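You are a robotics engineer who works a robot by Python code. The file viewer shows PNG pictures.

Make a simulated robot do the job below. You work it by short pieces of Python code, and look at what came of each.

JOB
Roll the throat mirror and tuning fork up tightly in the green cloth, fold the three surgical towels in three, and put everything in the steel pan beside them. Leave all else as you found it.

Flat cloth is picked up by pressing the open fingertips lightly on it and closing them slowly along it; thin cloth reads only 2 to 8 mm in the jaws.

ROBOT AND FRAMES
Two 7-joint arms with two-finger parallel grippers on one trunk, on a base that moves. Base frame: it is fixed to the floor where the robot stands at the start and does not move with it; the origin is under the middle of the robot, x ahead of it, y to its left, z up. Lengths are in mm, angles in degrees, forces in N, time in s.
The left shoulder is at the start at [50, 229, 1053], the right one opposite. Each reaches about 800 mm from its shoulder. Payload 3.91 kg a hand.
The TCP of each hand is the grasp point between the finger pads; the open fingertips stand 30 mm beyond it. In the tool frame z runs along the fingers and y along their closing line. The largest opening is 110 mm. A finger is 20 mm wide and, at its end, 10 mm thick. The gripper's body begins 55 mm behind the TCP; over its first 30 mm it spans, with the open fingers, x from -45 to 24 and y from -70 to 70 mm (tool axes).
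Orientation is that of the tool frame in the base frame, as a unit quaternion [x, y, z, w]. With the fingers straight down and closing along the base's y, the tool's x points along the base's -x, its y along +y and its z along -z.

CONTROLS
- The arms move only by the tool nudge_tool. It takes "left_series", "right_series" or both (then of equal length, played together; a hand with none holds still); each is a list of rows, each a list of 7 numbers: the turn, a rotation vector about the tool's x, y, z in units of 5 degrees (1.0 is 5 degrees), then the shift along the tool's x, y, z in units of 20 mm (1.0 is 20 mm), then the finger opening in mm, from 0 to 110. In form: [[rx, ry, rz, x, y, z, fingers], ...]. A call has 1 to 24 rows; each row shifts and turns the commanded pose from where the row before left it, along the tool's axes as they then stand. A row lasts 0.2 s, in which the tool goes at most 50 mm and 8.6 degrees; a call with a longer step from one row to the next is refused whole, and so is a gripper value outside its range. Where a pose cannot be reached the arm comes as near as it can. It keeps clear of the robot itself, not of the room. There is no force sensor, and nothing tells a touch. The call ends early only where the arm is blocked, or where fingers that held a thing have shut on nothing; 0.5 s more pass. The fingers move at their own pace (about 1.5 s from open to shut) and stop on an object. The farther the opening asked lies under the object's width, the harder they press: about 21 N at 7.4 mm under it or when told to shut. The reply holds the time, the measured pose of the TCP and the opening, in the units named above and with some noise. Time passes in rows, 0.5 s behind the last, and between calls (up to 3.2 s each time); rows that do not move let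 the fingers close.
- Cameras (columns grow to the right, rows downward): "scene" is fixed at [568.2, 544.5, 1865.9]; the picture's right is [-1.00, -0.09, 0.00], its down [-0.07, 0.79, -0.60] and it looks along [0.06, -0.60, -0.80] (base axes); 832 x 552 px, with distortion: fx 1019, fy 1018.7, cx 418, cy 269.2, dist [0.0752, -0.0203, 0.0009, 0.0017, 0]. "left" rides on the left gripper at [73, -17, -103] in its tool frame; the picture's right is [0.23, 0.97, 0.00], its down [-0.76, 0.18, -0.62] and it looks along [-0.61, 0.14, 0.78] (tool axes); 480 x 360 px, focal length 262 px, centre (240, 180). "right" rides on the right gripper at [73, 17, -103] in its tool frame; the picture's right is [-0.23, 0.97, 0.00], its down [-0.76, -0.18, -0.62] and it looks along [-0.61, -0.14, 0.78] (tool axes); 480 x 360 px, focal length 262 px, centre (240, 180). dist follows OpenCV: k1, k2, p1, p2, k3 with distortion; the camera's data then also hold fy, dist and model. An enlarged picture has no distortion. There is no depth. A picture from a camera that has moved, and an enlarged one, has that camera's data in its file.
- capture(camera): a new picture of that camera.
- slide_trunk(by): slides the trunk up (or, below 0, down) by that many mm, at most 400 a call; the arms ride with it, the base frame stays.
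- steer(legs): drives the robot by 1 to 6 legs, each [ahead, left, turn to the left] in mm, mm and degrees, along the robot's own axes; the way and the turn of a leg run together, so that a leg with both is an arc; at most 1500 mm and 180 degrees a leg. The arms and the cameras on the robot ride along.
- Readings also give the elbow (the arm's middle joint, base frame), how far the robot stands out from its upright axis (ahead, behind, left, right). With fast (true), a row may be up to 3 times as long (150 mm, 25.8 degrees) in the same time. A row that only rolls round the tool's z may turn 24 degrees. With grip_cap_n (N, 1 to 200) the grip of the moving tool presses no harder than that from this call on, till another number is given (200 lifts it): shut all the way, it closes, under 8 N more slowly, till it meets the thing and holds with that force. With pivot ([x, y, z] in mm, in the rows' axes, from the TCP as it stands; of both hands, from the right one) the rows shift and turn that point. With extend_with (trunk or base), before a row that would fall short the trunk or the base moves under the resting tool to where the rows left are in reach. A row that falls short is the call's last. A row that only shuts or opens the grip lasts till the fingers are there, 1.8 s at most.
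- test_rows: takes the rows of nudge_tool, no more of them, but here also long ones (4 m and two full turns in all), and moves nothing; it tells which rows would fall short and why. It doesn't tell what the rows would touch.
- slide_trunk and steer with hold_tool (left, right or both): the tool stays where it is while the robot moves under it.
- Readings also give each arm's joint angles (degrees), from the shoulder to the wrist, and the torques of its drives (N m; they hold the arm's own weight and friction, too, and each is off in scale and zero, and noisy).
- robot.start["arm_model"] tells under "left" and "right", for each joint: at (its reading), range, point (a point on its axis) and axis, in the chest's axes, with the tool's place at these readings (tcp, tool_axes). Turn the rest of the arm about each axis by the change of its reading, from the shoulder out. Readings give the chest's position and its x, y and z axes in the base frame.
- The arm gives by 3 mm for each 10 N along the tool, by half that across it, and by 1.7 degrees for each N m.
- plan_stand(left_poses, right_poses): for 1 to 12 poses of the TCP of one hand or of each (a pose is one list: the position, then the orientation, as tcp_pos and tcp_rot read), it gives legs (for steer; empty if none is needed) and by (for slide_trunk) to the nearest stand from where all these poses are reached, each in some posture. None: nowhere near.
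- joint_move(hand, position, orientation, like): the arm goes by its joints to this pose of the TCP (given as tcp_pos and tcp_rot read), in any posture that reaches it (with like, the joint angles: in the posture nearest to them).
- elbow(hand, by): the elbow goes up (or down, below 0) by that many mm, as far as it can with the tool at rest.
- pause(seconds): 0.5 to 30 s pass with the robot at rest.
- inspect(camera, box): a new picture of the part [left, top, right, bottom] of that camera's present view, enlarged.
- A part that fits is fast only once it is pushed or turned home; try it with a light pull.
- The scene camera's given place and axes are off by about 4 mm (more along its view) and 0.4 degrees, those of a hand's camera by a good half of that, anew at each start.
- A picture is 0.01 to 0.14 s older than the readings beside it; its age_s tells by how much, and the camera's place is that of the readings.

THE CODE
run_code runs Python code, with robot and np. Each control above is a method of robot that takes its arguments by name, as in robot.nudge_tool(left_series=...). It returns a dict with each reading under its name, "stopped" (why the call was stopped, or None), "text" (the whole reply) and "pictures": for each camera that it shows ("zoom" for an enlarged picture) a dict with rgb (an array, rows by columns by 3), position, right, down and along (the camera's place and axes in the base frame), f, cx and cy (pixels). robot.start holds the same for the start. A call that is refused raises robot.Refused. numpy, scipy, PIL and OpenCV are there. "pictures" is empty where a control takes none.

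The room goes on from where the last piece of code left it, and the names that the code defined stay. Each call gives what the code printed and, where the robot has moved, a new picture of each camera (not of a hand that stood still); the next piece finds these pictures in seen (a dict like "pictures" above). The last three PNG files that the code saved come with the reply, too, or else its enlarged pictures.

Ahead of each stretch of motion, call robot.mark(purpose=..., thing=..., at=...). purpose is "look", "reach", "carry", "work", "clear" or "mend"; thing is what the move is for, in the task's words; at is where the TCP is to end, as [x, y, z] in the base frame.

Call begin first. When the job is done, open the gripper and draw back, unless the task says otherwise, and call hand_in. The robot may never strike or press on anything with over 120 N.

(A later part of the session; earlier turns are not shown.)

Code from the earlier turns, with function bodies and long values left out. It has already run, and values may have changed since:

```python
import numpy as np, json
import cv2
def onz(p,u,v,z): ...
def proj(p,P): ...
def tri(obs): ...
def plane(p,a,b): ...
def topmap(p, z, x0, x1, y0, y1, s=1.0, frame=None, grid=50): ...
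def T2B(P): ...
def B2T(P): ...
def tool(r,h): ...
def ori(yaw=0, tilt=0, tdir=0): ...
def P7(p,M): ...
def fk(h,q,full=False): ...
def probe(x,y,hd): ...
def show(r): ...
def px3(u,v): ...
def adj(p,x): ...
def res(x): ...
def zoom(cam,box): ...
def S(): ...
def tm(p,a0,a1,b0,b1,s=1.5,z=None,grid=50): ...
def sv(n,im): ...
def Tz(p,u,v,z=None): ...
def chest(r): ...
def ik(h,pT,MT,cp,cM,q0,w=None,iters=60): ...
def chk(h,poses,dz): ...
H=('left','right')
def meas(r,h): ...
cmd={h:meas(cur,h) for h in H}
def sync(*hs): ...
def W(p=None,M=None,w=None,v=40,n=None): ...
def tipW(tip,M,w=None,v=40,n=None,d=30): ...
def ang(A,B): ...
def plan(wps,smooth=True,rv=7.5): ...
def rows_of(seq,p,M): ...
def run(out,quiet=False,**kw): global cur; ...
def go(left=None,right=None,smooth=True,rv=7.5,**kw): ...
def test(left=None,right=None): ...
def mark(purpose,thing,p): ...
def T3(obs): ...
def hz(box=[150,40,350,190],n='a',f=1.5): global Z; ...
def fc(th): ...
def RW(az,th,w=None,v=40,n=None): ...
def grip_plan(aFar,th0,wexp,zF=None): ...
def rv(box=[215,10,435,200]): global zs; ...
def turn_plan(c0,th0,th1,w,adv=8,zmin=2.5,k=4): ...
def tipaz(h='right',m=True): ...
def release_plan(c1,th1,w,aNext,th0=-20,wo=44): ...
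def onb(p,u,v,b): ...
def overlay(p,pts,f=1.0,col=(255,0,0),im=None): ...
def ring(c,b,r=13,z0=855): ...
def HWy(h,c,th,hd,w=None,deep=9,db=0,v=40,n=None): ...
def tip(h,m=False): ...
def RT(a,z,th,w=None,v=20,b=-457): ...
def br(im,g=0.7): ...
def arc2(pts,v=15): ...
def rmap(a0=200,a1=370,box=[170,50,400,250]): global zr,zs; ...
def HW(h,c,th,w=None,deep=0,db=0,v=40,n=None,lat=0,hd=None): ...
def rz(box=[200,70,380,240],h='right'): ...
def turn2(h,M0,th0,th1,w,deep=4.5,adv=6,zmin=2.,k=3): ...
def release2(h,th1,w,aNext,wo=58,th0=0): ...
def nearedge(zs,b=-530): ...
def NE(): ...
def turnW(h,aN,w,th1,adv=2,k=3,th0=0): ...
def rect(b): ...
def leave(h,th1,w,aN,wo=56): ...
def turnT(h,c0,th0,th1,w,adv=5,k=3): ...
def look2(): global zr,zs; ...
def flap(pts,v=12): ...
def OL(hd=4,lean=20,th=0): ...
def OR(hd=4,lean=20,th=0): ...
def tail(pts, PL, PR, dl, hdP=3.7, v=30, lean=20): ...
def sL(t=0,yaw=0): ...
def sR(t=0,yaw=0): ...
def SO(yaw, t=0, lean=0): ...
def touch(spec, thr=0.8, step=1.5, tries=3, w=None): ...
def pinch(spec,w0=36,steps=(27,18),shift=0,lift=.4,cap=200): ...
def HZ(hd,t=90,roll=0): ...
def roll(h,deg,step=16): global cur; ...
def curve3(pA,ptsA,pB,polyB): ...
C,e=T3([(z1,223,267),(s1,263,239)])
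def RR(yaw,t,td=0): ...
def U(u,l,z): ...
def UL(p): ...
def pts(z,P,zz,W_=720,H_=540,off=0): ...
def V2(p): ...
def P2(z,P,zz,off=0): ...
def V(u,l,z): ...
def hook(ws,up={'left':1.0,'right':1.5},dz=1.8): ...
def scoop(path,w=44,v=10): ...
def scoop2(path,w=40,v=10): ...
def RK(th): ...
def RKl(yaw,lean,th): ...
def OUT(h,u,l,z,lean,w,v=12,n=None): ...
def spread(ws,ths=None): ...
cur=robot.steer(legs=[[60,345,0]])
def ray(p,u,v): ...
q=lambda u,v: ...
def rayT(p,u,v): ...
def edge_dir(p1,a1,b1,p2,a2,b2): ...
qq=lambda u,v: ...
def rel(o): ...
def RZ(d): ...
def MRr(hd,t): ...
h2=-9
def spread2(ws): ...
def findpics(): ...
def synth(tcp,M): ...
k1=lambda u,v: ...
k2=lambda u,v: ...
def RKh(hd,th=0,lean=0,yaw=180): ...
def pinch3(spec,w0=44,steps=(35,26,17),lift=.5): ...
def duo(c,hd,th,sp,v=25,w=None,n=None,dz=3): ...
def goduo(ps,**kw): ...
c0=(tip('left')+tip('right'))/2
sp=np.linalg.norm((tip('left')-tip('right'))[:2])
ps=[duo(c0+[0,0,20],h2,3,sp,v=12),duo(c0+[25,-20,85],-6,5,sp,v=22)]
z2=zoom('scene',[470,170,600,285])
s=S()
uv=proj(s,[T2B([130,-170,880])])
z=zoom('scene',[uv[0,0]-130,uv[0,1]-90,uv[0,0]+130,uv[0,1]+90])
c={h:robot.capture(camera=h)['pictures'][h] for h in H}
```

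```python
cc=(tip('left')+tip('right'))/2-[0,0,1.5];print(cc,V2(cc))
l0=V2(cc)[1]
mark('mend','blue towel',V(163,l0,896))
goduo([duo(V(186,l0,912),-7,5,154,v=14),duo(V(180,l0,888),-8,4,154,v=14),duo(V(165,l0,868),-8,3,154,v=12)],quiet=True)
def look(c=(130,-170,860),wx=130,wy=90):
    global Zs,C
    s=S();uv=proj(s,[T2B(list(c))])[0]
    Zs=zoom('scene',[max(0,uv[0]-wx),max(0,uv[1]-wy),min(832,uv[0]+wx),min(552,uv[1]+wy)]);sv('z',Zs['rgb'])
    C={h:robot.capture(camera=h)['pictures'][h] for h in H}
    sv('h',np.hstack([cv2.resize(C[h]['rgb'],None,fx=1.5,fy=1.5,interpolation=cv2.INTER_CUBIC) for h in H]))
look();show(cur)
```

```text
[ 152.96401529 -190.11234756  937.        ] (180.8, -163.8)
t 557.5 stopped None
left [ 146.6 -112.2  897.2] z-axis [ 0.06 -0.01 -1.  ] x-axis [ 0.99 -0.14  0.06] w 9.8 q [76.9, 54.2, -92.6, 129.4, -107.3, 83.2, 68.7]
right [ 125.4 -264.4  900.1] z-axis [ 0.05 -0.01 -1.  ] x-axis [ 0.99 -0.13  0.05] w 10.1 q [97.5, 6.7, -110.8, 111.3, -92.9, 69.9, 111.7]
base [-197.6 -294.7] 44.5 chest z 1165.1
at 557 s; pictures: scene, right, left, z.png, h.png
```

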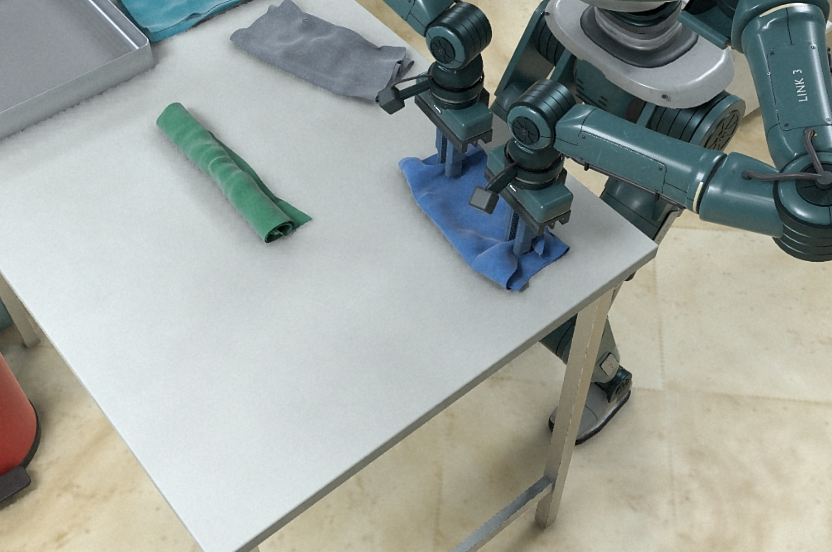

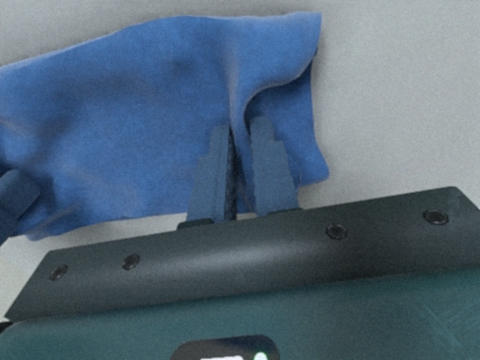

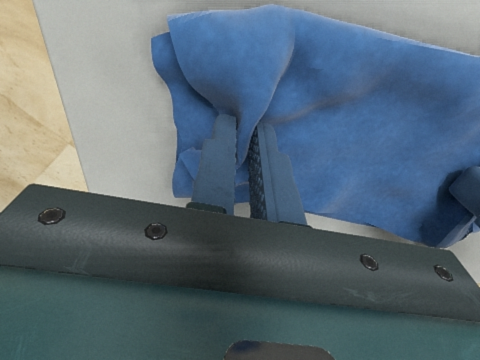

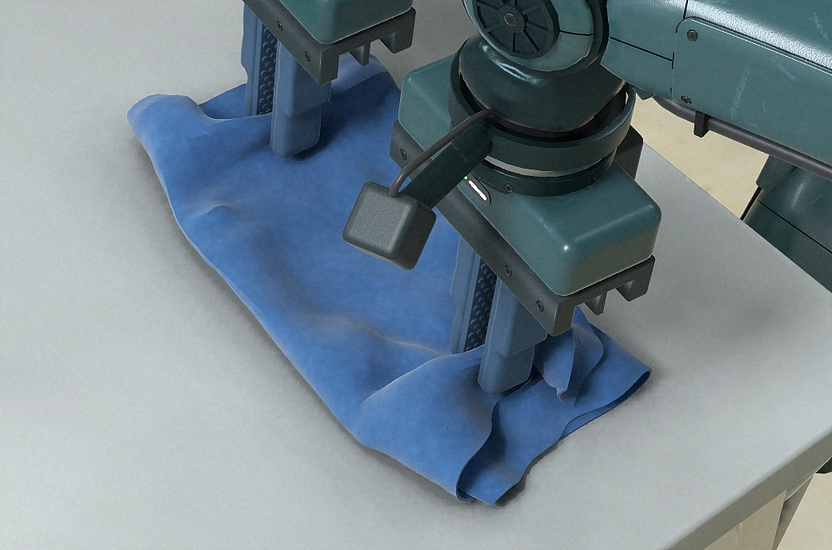

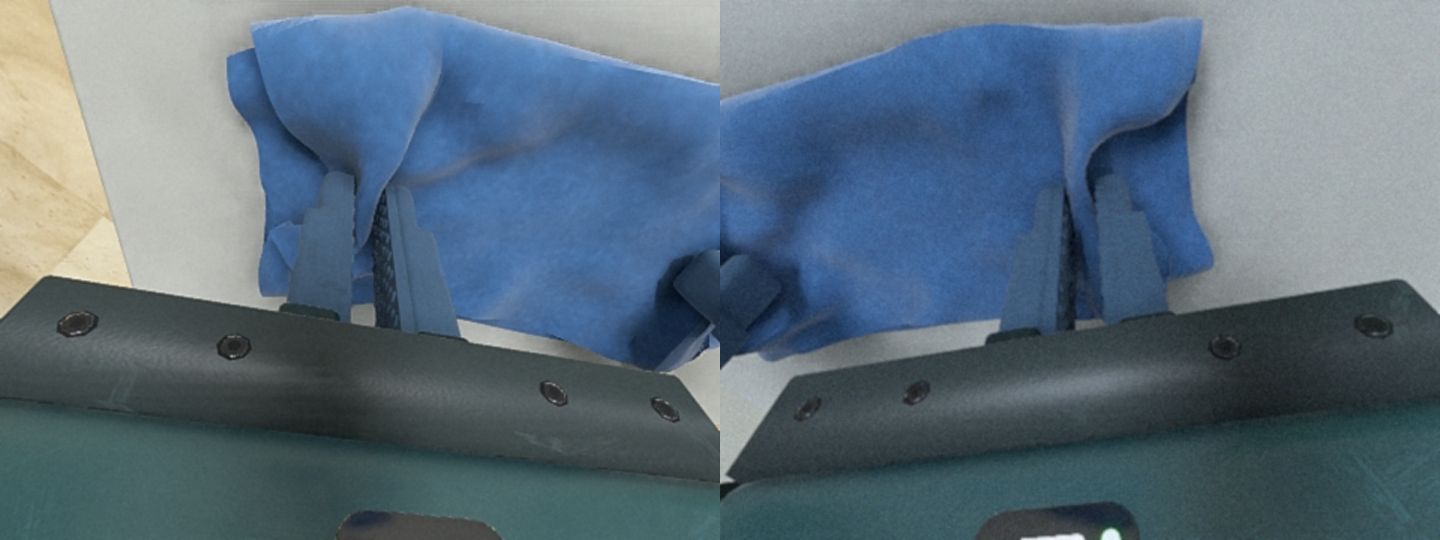

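```python
print('L',P2(C['left'],[(228,55),(260,295),(262,200),(252,25),(410,8),(700,50),(420,320),(620,355)],858))
print('R',P2(C['right'],[(1201,20),(1212,268),(1187,150),(1000,25),(730,95),(1000,320),(780,355)],858,720))
print('S',[V2(Tz(Zs,u,v,858)) for u,v in [(493,503),(650,372),(462,498),(355,430),(175,225),(130,110),(375,57)]])
print(V2(tip('left',True)),V2(tip('right',True)))
```

```text
L [(202.6, -33.9), (103.7, -54.2), (153.3, -50.0), (212.9, -40.8), (229.2, -87.8), (241.6, -185.2), (105.5, -134.0), (105.5, -250.6)]
R [(215.8, -289.9), (116.3, -291.8), (174.4, -283.4), (227.8, -226.7), (227.5, -125.8), (104.9, -184.9), (104.2, -56.2)]
S [(194.9, -33.7), (100.6, -56.0), (204.2, -42.2), (222.3, -93.5), (228.0, -227.8), (210.1, -296.7), (98.6, -268.1)]
(164.0, -88.1) (166.7, -241.5)
at 557 s; pictures: none, as the robot has not moved
```

```python
M=RKh(-8,2);tt=np.array([np.sin(np.radians(8)),np.cos(np.radians(8)),0])
pl=V(162,-87,855.5);pr=V(164,-241,858.8)
mark('mend','blue towel',pl+tt*18+[0,0,30])
go(left=[tipW(pl+[0,0,3],M,v=6),tipW(pl,M,n=1)],right=[tipW(pr+[0,0,3],M,v=6),tipW(pr,M,n=1)],quiet=True)
print({h:round((meas(cur,h)[0]-cmd[h][0])[2],1) for h in H})
ws=(17,24,31,38,46)
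go(left=[tipW(pl+tt*(w-10)/2,M,w,n=1) for w in ws],right=[tipW(pr-tt*(w-10)/2,M,w,n=1) for w in ws],quiet=True)
print({h:round((meas(cur,h)[0]-cmd[h][0])[2],1) for h in H})
look();show(cur)
```

```text
{'left': np.float64(-1.2), 'right': np.float64(-0.5)}
{'left': np.float64(-0.8), 'right': np.float64(-0.7)}
t 559.8 stopped None
left [147.9 -94.5 884.7] z-axis [ 0.04 -0.01 -1.  ] x-axis [ 0.99 -0.14  0.04] w 46.0 q [76.9, 56.8, -94.7, 128.1, -107.3, 81.1, 65.2]
right [ 120.5 -281.7  888.1] z-axis [ 0.04 -0.01 -1.  ] x-axis [ 0.99 -0.14  0.04] w 46.1 q [96.6, 9.4, -112.5, 113.9, -94.8, 68.7, 112.0]
base [-197.6 -294.7] 44.5 chest z 1164.3
at 560 s; pictures: scene, right, left, z.png, h.png
```

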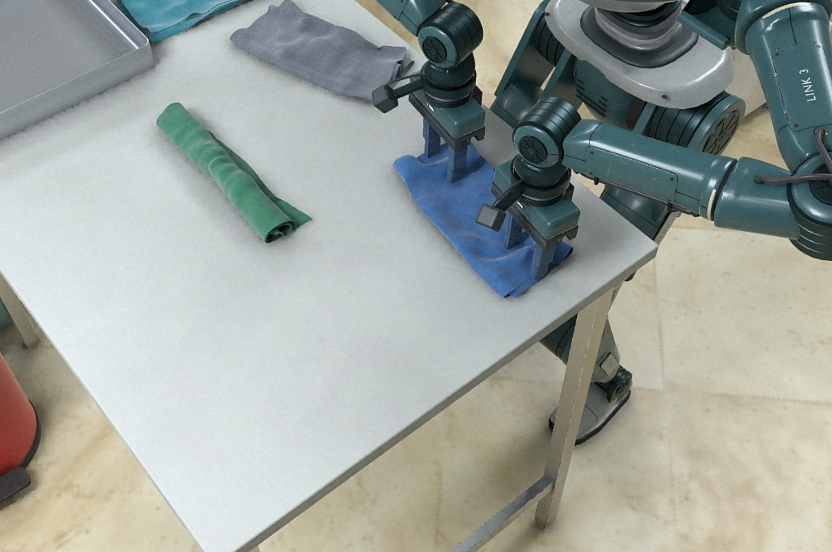

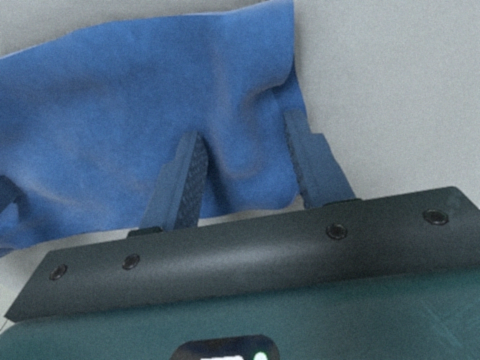

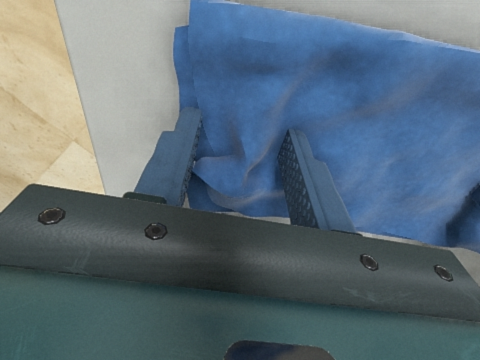

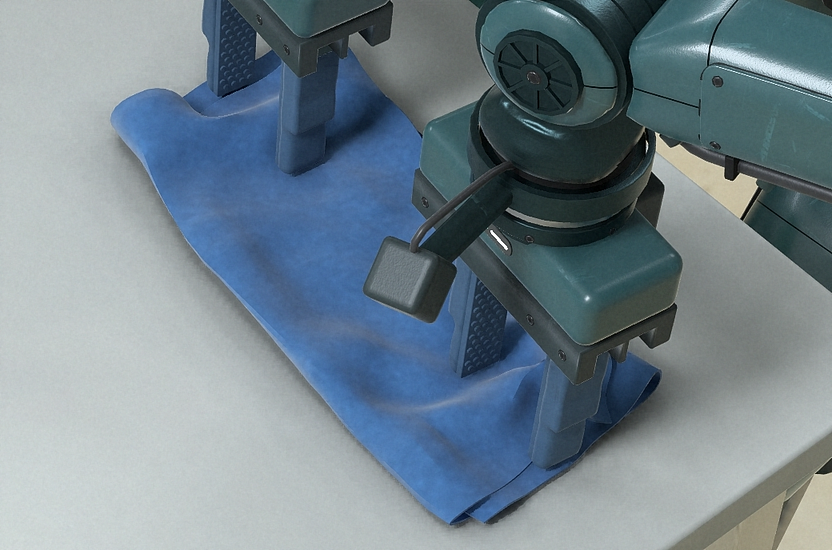

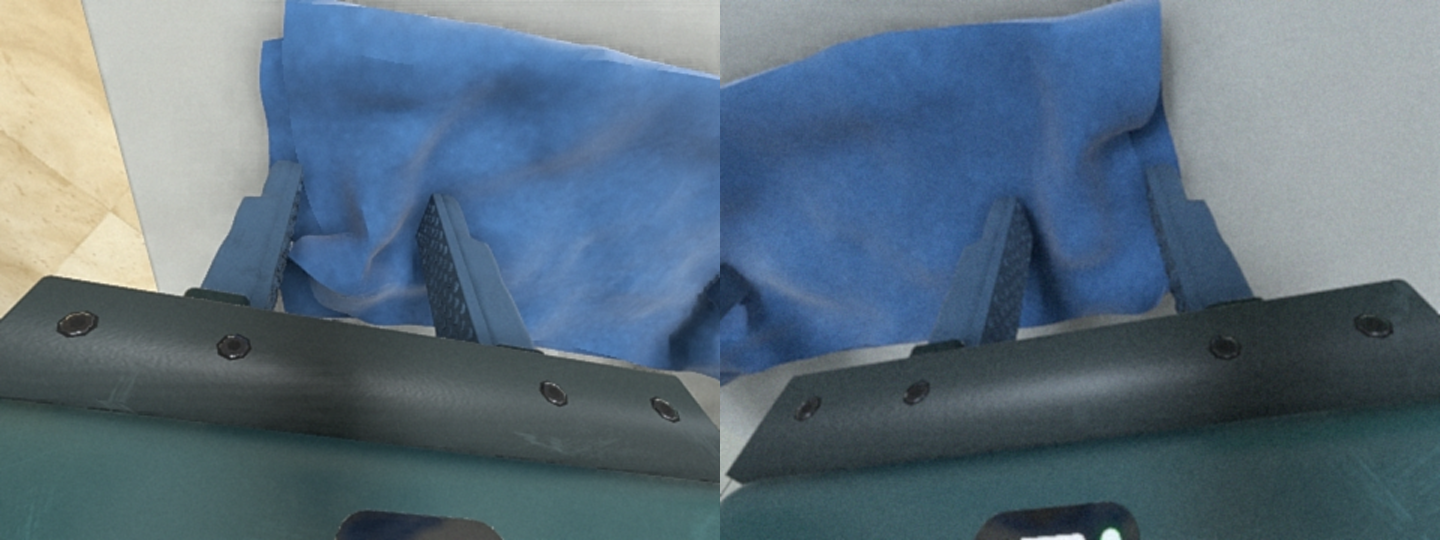

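```python
print('L',P2(C['left'],[(262,42),(268,160),(283,305),(285,3),(305,190),(500,25),(710,72),(420,325),(600,355)],858))
print('R',P2(C['right'],[(1158,3),(1182,168),(1172,300),(1130,135),(1000,25),(730,80),(1040,325),(780,370)],858,720))
print('S',[V2(Tz(Zs,u,v,858)) for u,v in [(487,522),(660,380),(570,468),(450,524),(355,430),(175,225),(112,120),(350,52)]])
print(V2(tip('left',True)),V2(tip('right',True)))
hz([130,60,350,225])
```

```text
L [(209.0, -28.7), (173.6, -34.2), (108.0, -47.9), (220.0, -34.0), (165.5, -48.5), (229.7, -94.8), (234.1, -163.7), (110.3, -112.0), (111.2, -208.0)]
R [(221.6, -293.1), (170.5, -296.9), (108.4, -288.8), (186.1, -280.2), (225.9, -247.1), (229.6, -158.3), (105.5, -225.9), (101.8, -82.0)]
S [(202.3, -27.1), (99.6, -50.4), (158.1, -32.1), (215.6, -33.9), (222.3, -93.5), (228.0, -227.8), (220.0, -295.6), (106.6, -276.5)]
(162.0, -70.3) (164.3, -259.4)
at 560 s; pictures: a.png
```

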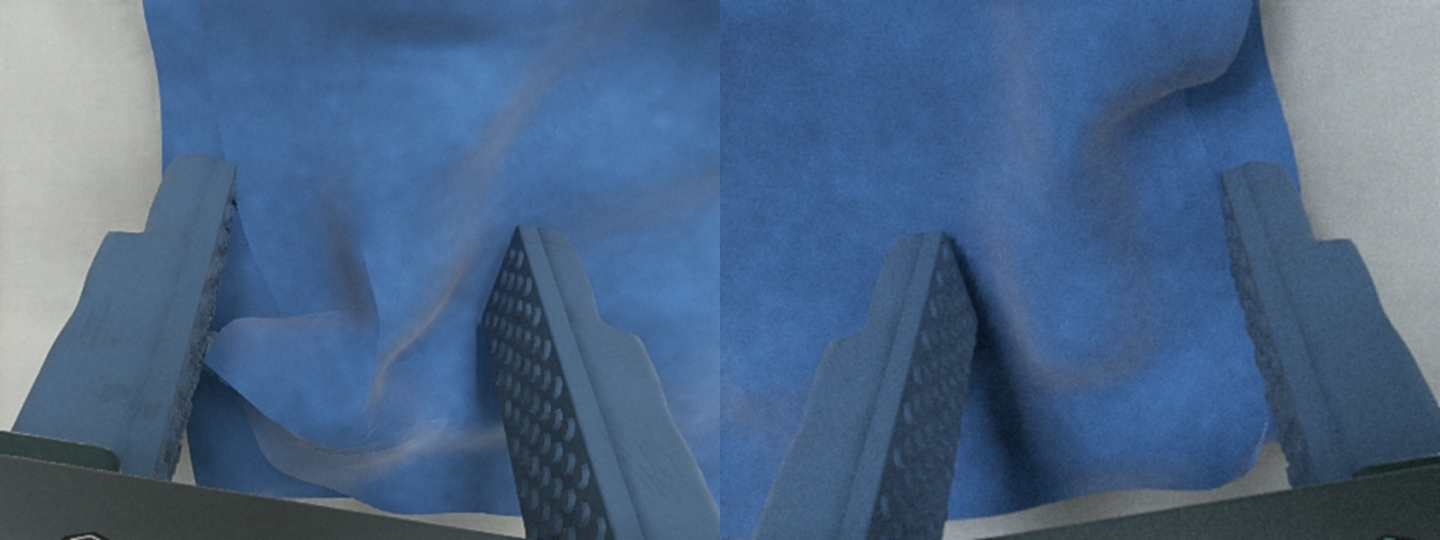

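```python
Ml=RKh(-8,1,-5);Mr=RKh(-8,1,5)
cl=V(164,-53,853.5);cr=V(165,-279,857)
mark('reach','blue towel',cl+[0,0,30])
go(left=[tipW(tip('left')+[0,0,9]+tt*3,Ml,48,n=1),tipW(cl+[0,0,13],Ml,48,n=1)],right=[tipW(tip('right')+[0,0,9]-tt*3,Mr,48,n=1),tipW(cr+[0,0,13],Mr,48,n=1)],quiet=True)
spec={'left':[list(cl),Ml,-tt],'right':[list(cr),Mr,tt]}
touch(spec,thr=.7,w=48)
look();hz([130,60,350,225])
```

```text
give {'left': np.float64(-0.2), 'right': np.float64(-1.0)} {'left': np.float64(853.5), 'right': np.float64(857.0)}
give {'left': np.float64(1.2), 'right': np.float64(0.3)} {'left': np.float64(852.0), 'right': np.float64(855.5)}
give {'left': np.float64(1.1), 'right': np.float64(1.3)} {'left': np.float64(852.0), 'right': np.float64(854.5)}
at 562 s; pictures: scene, right, left, z.png, h.png, a.png
```

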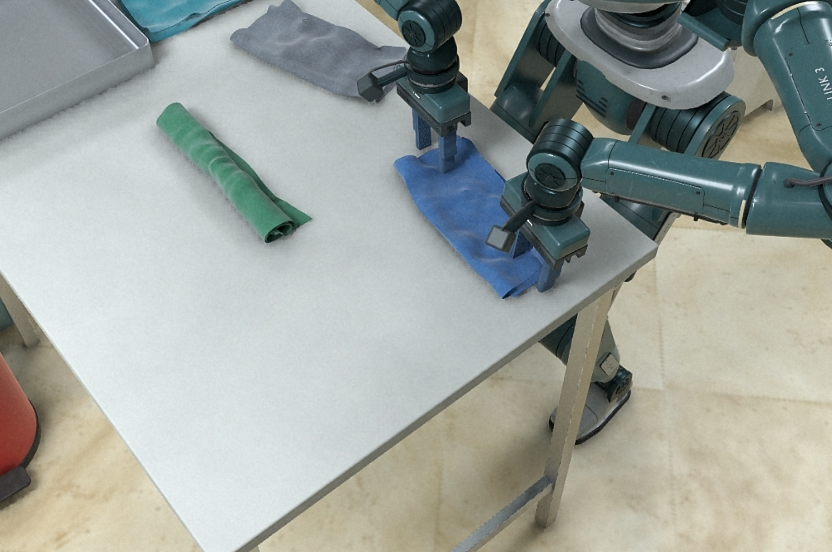

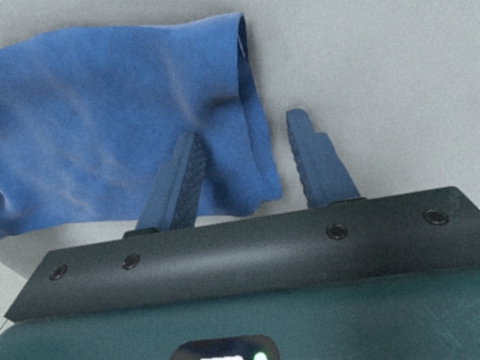

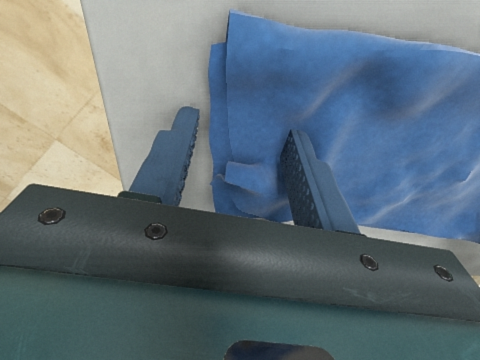

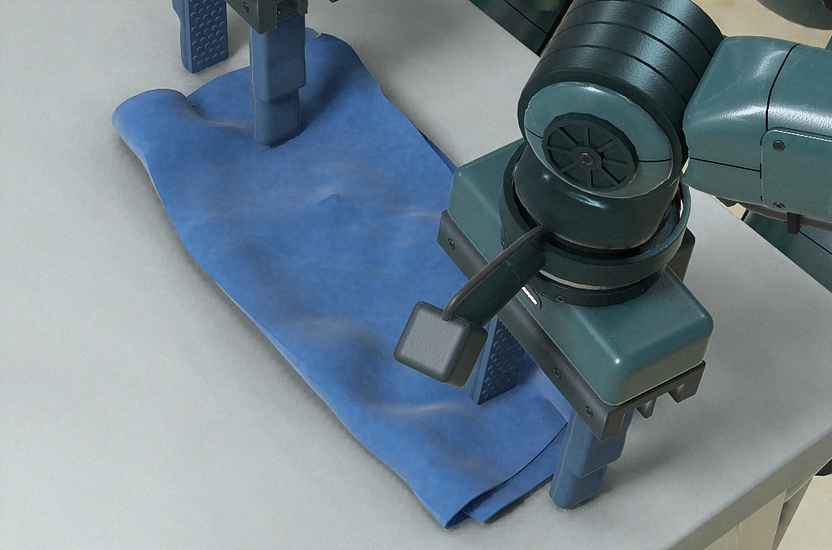

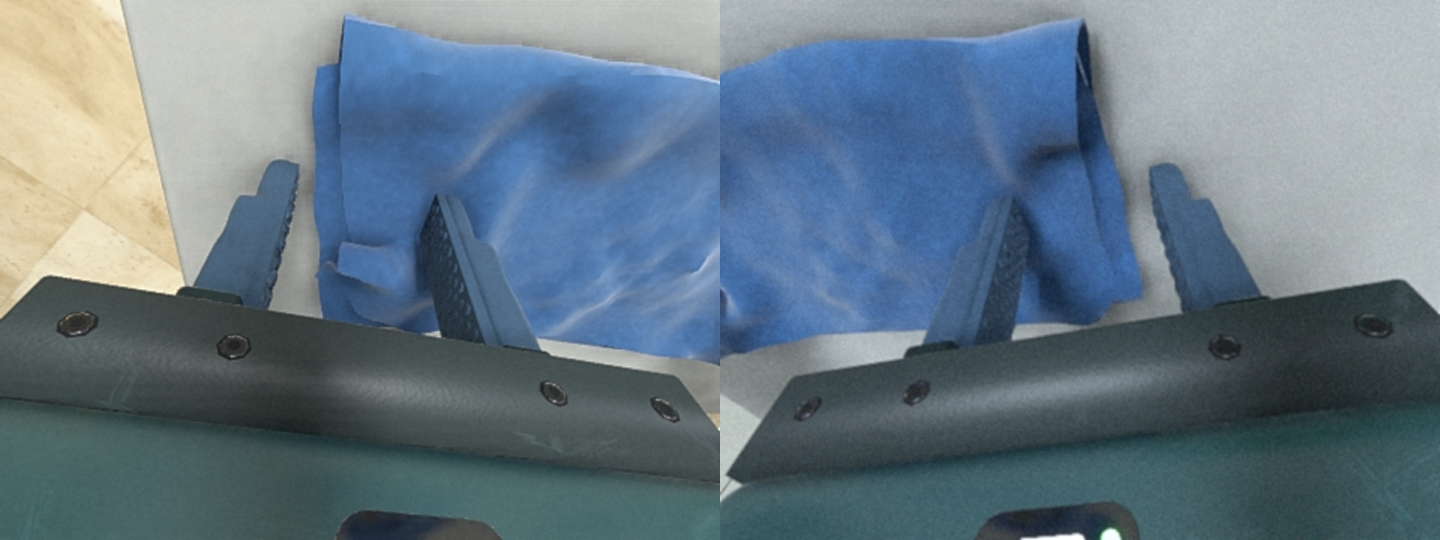

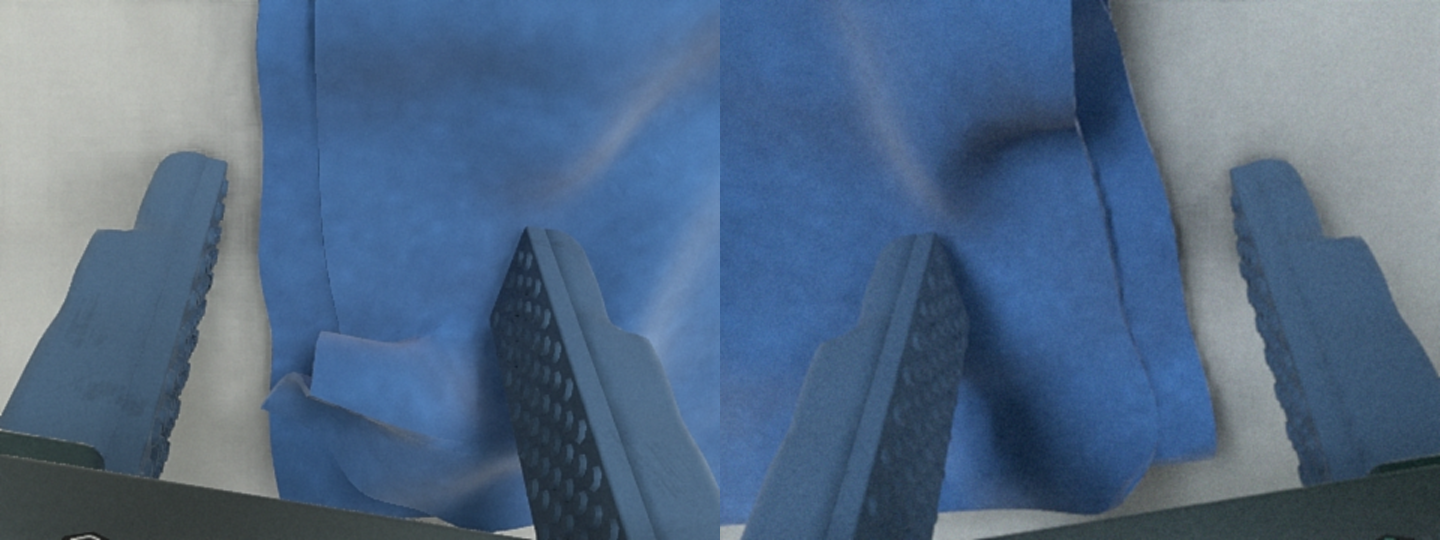

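```python
def epinch(spec,w0=48,steps=(41,34,27,20),wf=10,lift=.3,cap=200,fin=True):
    out={}
    for h,(c,M,u) in spec.items():
        c=np.array(c,float)
        out[h]=[tipW(c+u*(w0-w)/2,M,w,n=1) for w in steps]
        if fin: out[h]+=[tipW(c+u*(w0-wf-2)/2,M,0,n=1),tipW(c+u*(w0-wf)/2+[0,0,lift],M,0,n=1),W(n=1)]
    return go(**out,grip_cap_n=cap,quiet=True)
epinch(spec,fin=False)
look();hz([130,60,350,225]);print({h:round((meas(cur,h)[0]-cmd[h][0])[2],1) for h in H})
```

```text
{'left': np.float64(-0.1), 'right': np.float64(0.3)}
at 563 s; pictures: scene, right, left, z.png, h.png, a.png
```

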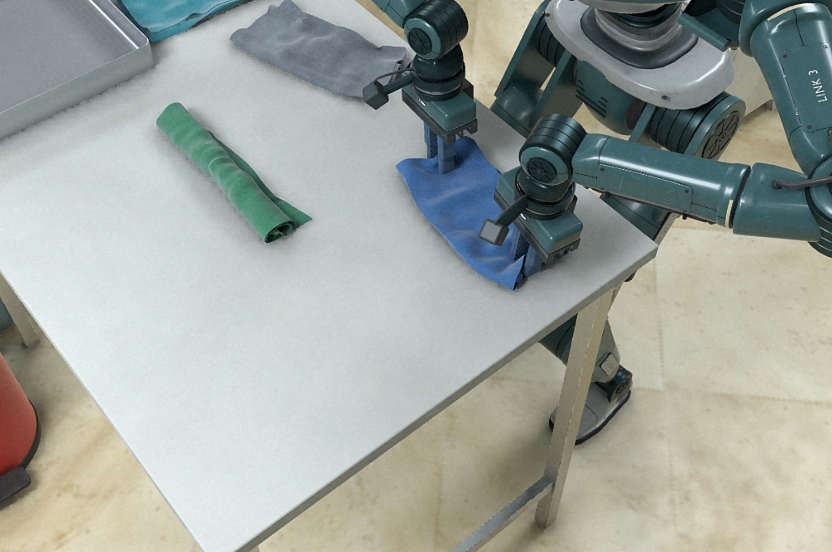

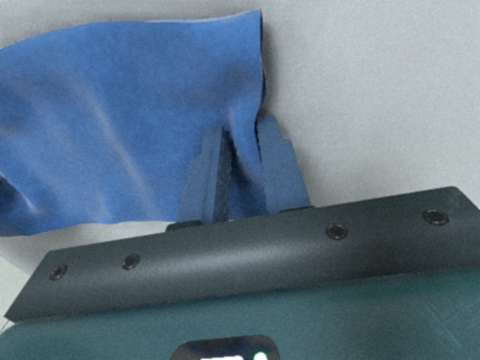

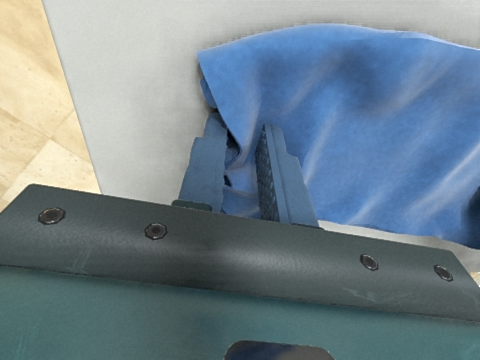

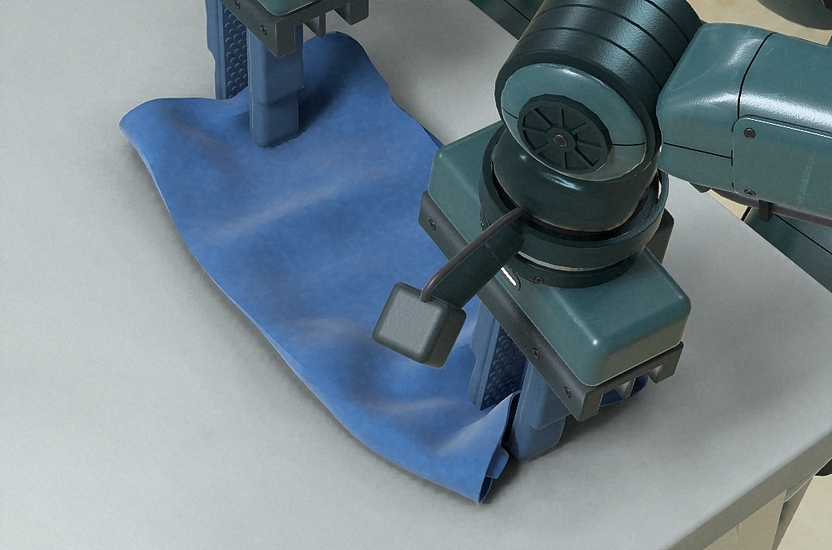

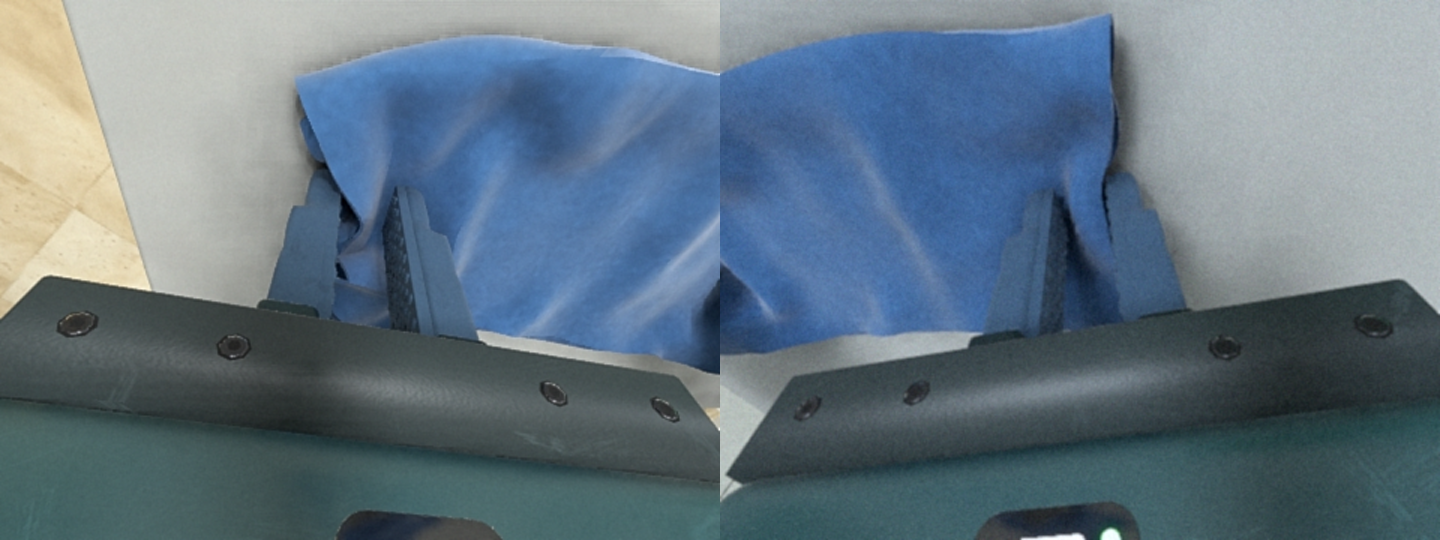

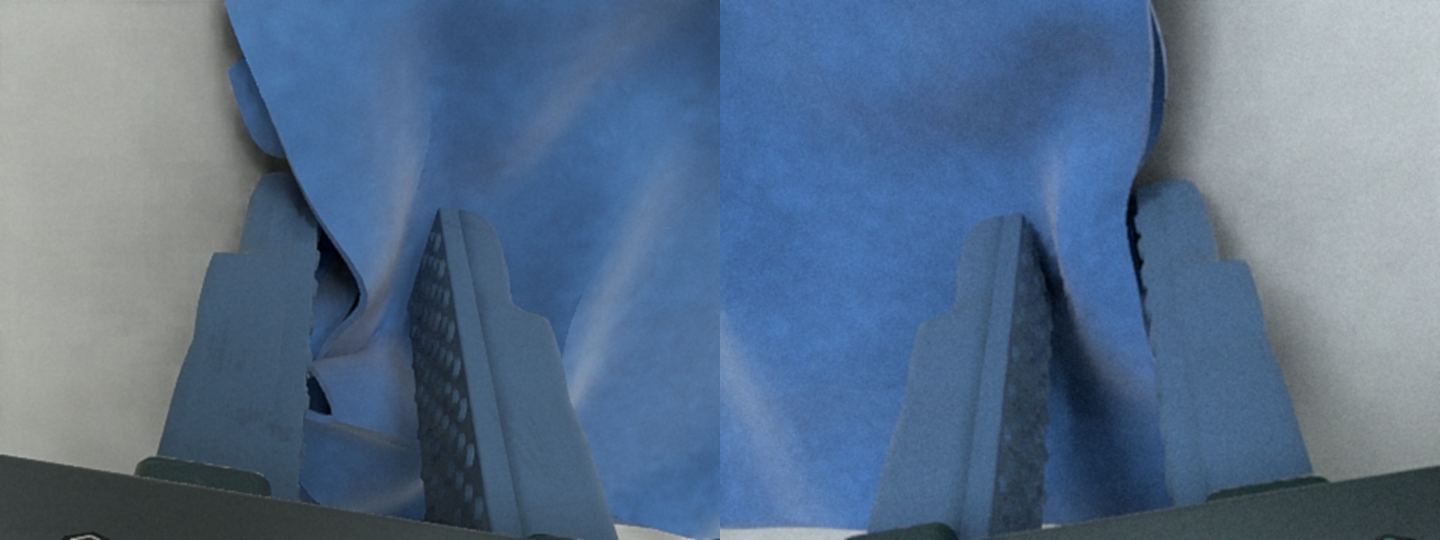

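```python
out={}
for h,(c,M,u) in spec.items():
    c=np.array(c,float)
    out[h]=[tipW(c+u*(48-13)/2-[0,0,.7],M,0,n=1),tipW(c+u*(48-9)/2-[0,0,.3],M,0,n=1),W(n=1)]
go(**out,grip_cap_n=200,quiet=True)
look();hz([130,60,350,225]);show(cur)
```

```text
t 564.8 stopped None
left [150.6 -96.6 882.5] z-axis [ 0.01 -0.1  -1.  ] x-axis [ 0.99 -0.14  0.02] w 4.0 q [75.5, 58.9, -92.8, 126.4, -103.4, 77.0, 60.3]
right [ 121.1 -285.1  885.1] z-axis [ 0.03  0.08 -1.  ] x-axis [ 0.99 -0.14  0.02] w 10.7 q [95.9, 13.5, -112.8, 116.5, -97.7, 64.1, 111.5]
base [-197.6 -294.7] 44.5 chest z 1162.4
at 565 s; pictures: scene, right, left, z.png, h.png, a.png
```

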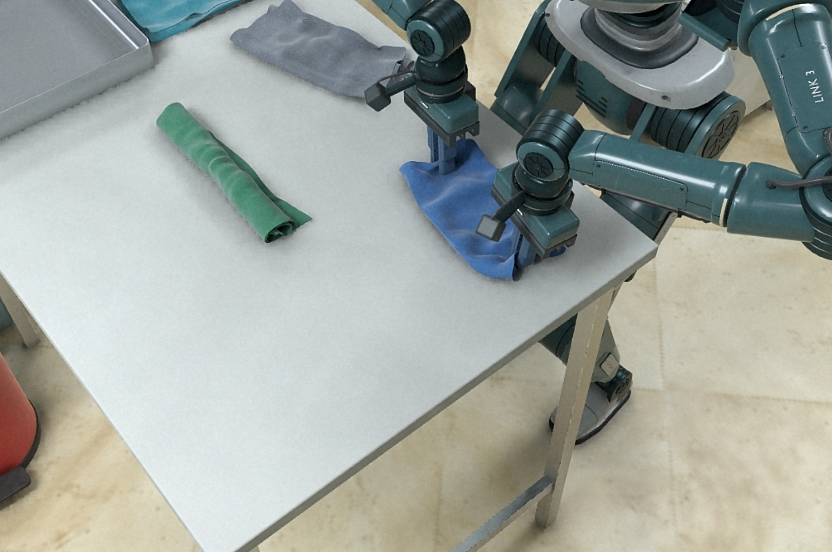

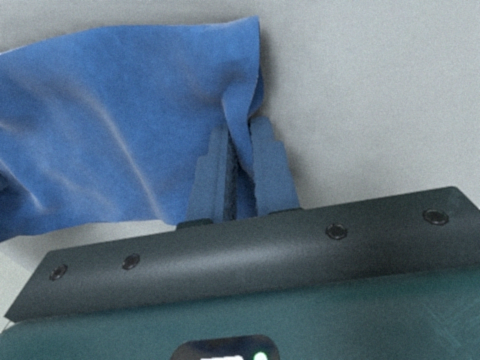

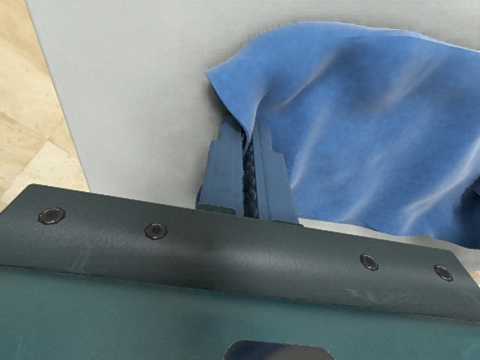

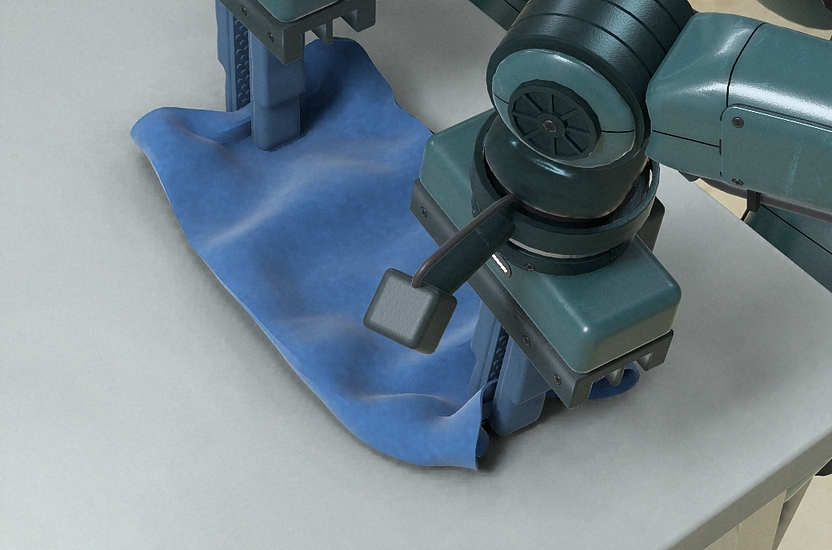

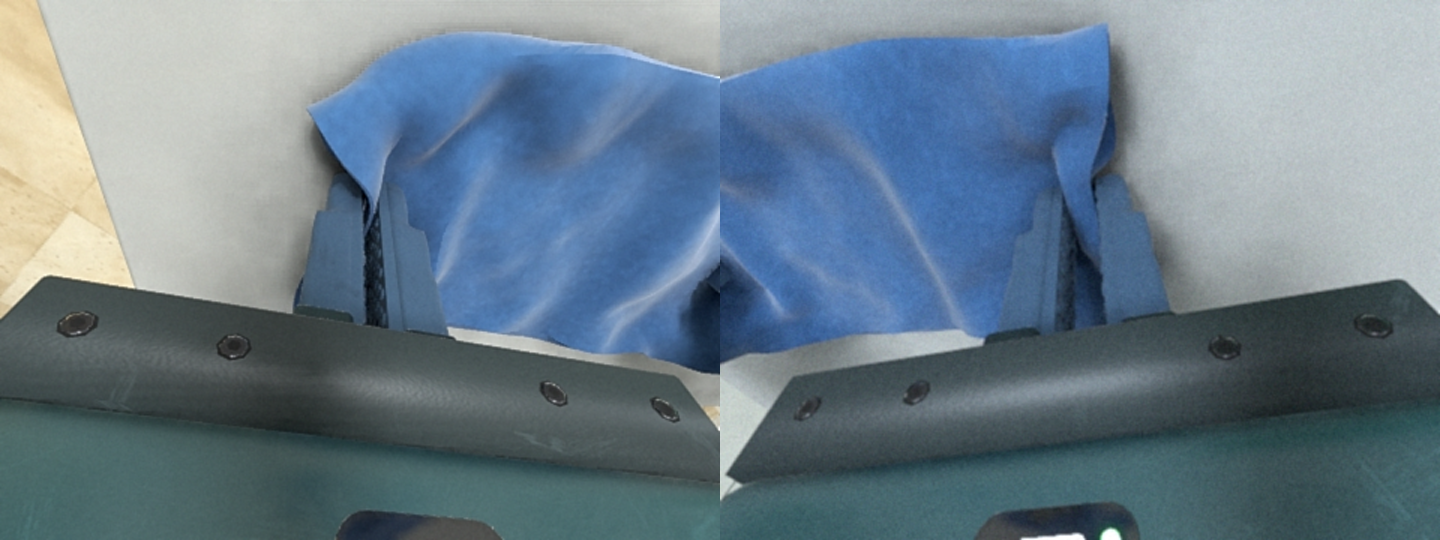

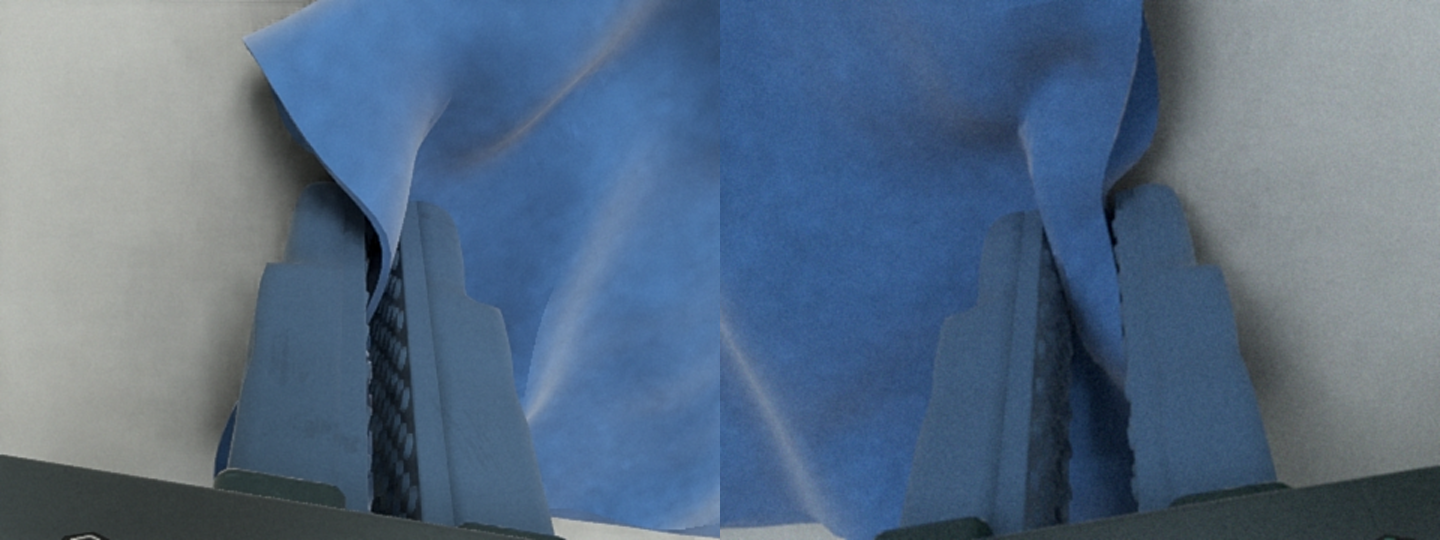

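```python
a0=tip('left');b0=tip('right')
mark('carry','blue towel',a0+[0,0,62])
go(left=[tipW(a0+tt*3+[0,0,12],Ml,v=8),tipW(a0+tt*6+[0,0,32],Ml,v=10)],right=[tipW(b0-tt*3+[0,0,12],Mr,v=8),tipW(b0-tt*6+[0,0,32],Mr,v=10)],quiet=True)
look();hz([130,60,350,225]);show(cur)
```

```text
t 566.3 stopped None
left [151.7 -89.8 912.4] z-axis [ 0.01 -0.1  -1.  ] x-axis [ 0.99 -0.14  0.02] w 3.8 q [79.2, 60.8, -91.3, 127.8, -99.0, 79.6, 59.4]
right [ 120.3 -290.7  916. ] z-axis [ 0.03  0.08 -1.  ] x-axis [ 0.99 -0.14  0.02] w 10.5 q [98.9, 15.6, -109.9, 118.9, -93.8, 66.3, 110.4]
base [-197.6 -294.7] 44.5 chest z 1165.0
at 566 s; pictures: scene, right, left, z.png, h.png, a.png
```

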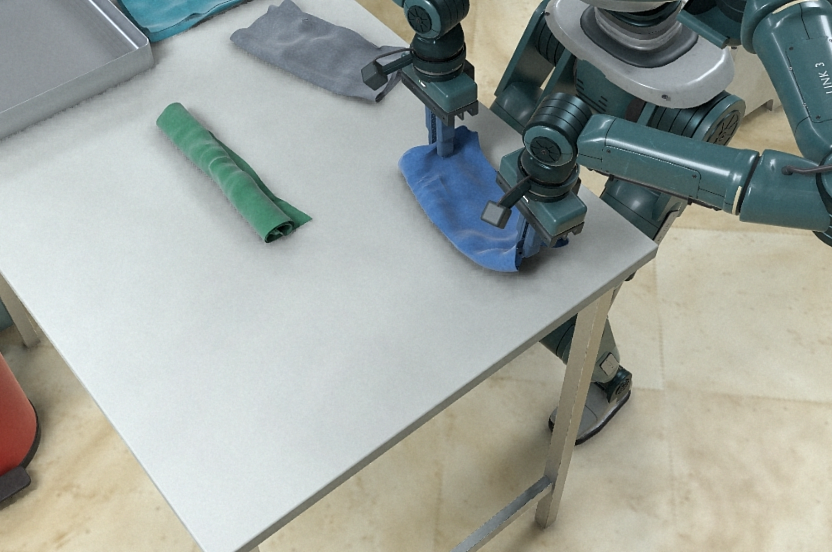

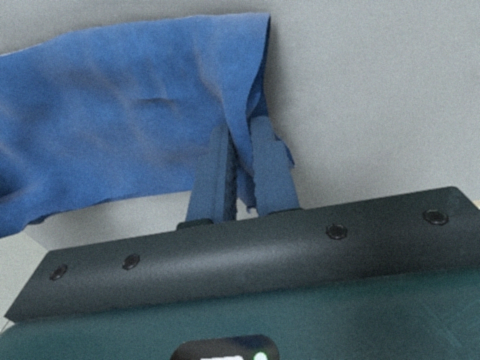

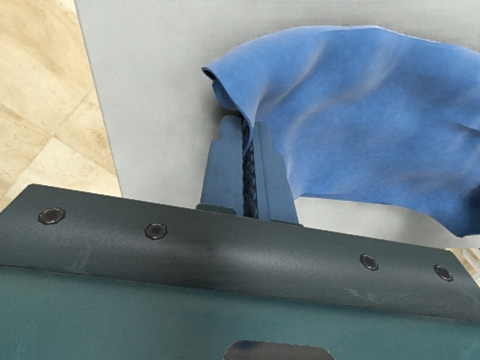

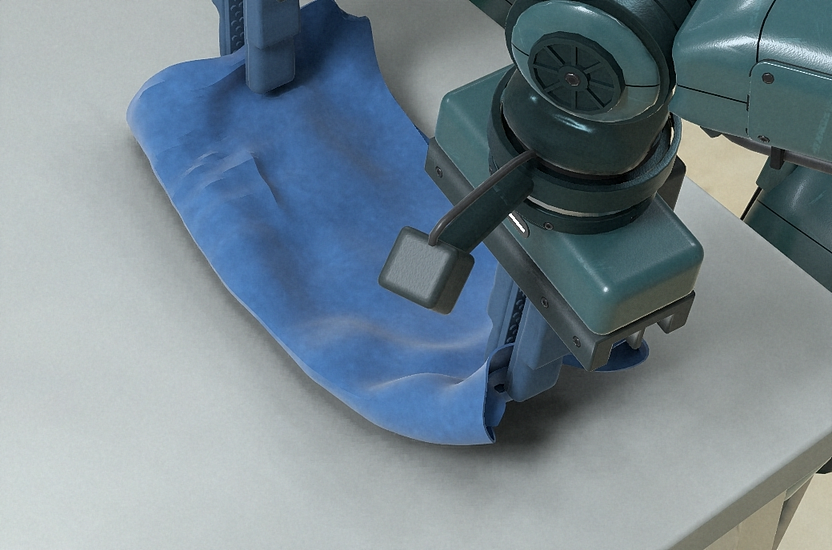

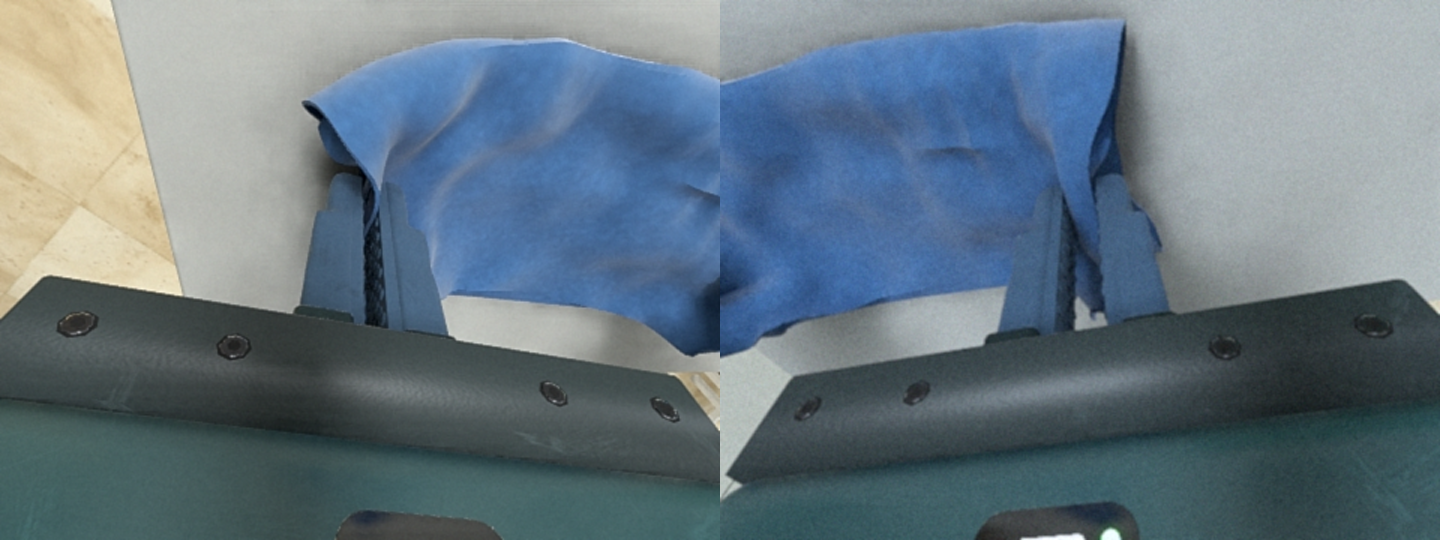

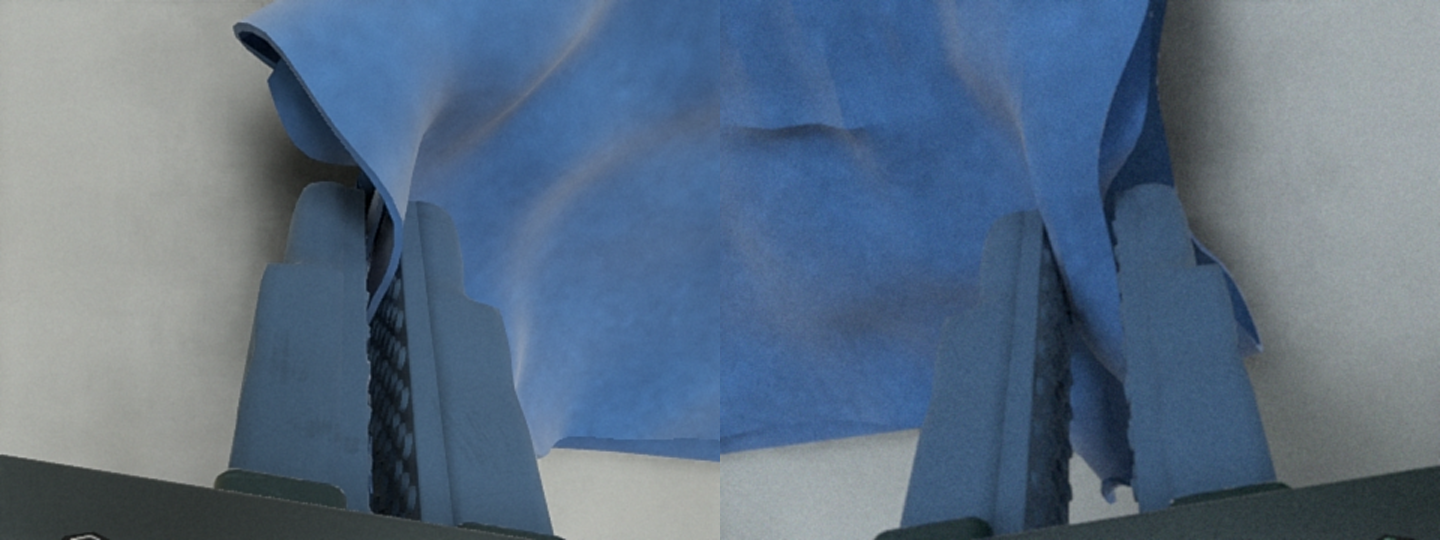

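```python
a0=tip('left');b0=tip('right')
go(left=[tipW(a0+[0,0,50],Ml,v=12)],right=[tipW(b0+[0,0,50],Mr,v=12)],quiet=True)
look();hz([130,60,350,225]);show(cur)
```

```text
t 567.8 stopped None
left [151.5 -90.2 963.5] z-axis [ 0.  -0.1 -1. ] x-axis [ 0.99 -0.14  0.02] w 3.8 q [84.4, 61.4, -86.3, 129.2, -91.1, 85.5, 59.7]
right [ 120.2 -291.2  966.4] z-axis [ 0.03  0.08 -1.  ] x-axis [ 0.99 -0.14  0.02] w 10.5 q [103.7, 17.4, -104.2, 120.1, -86.2, 70.6, 108.5]
base [-197.6 -294.7] 44.5 chest z 1165.0
at 568 s; pictures: scene, right, left, z.png, h.png, a.png
```

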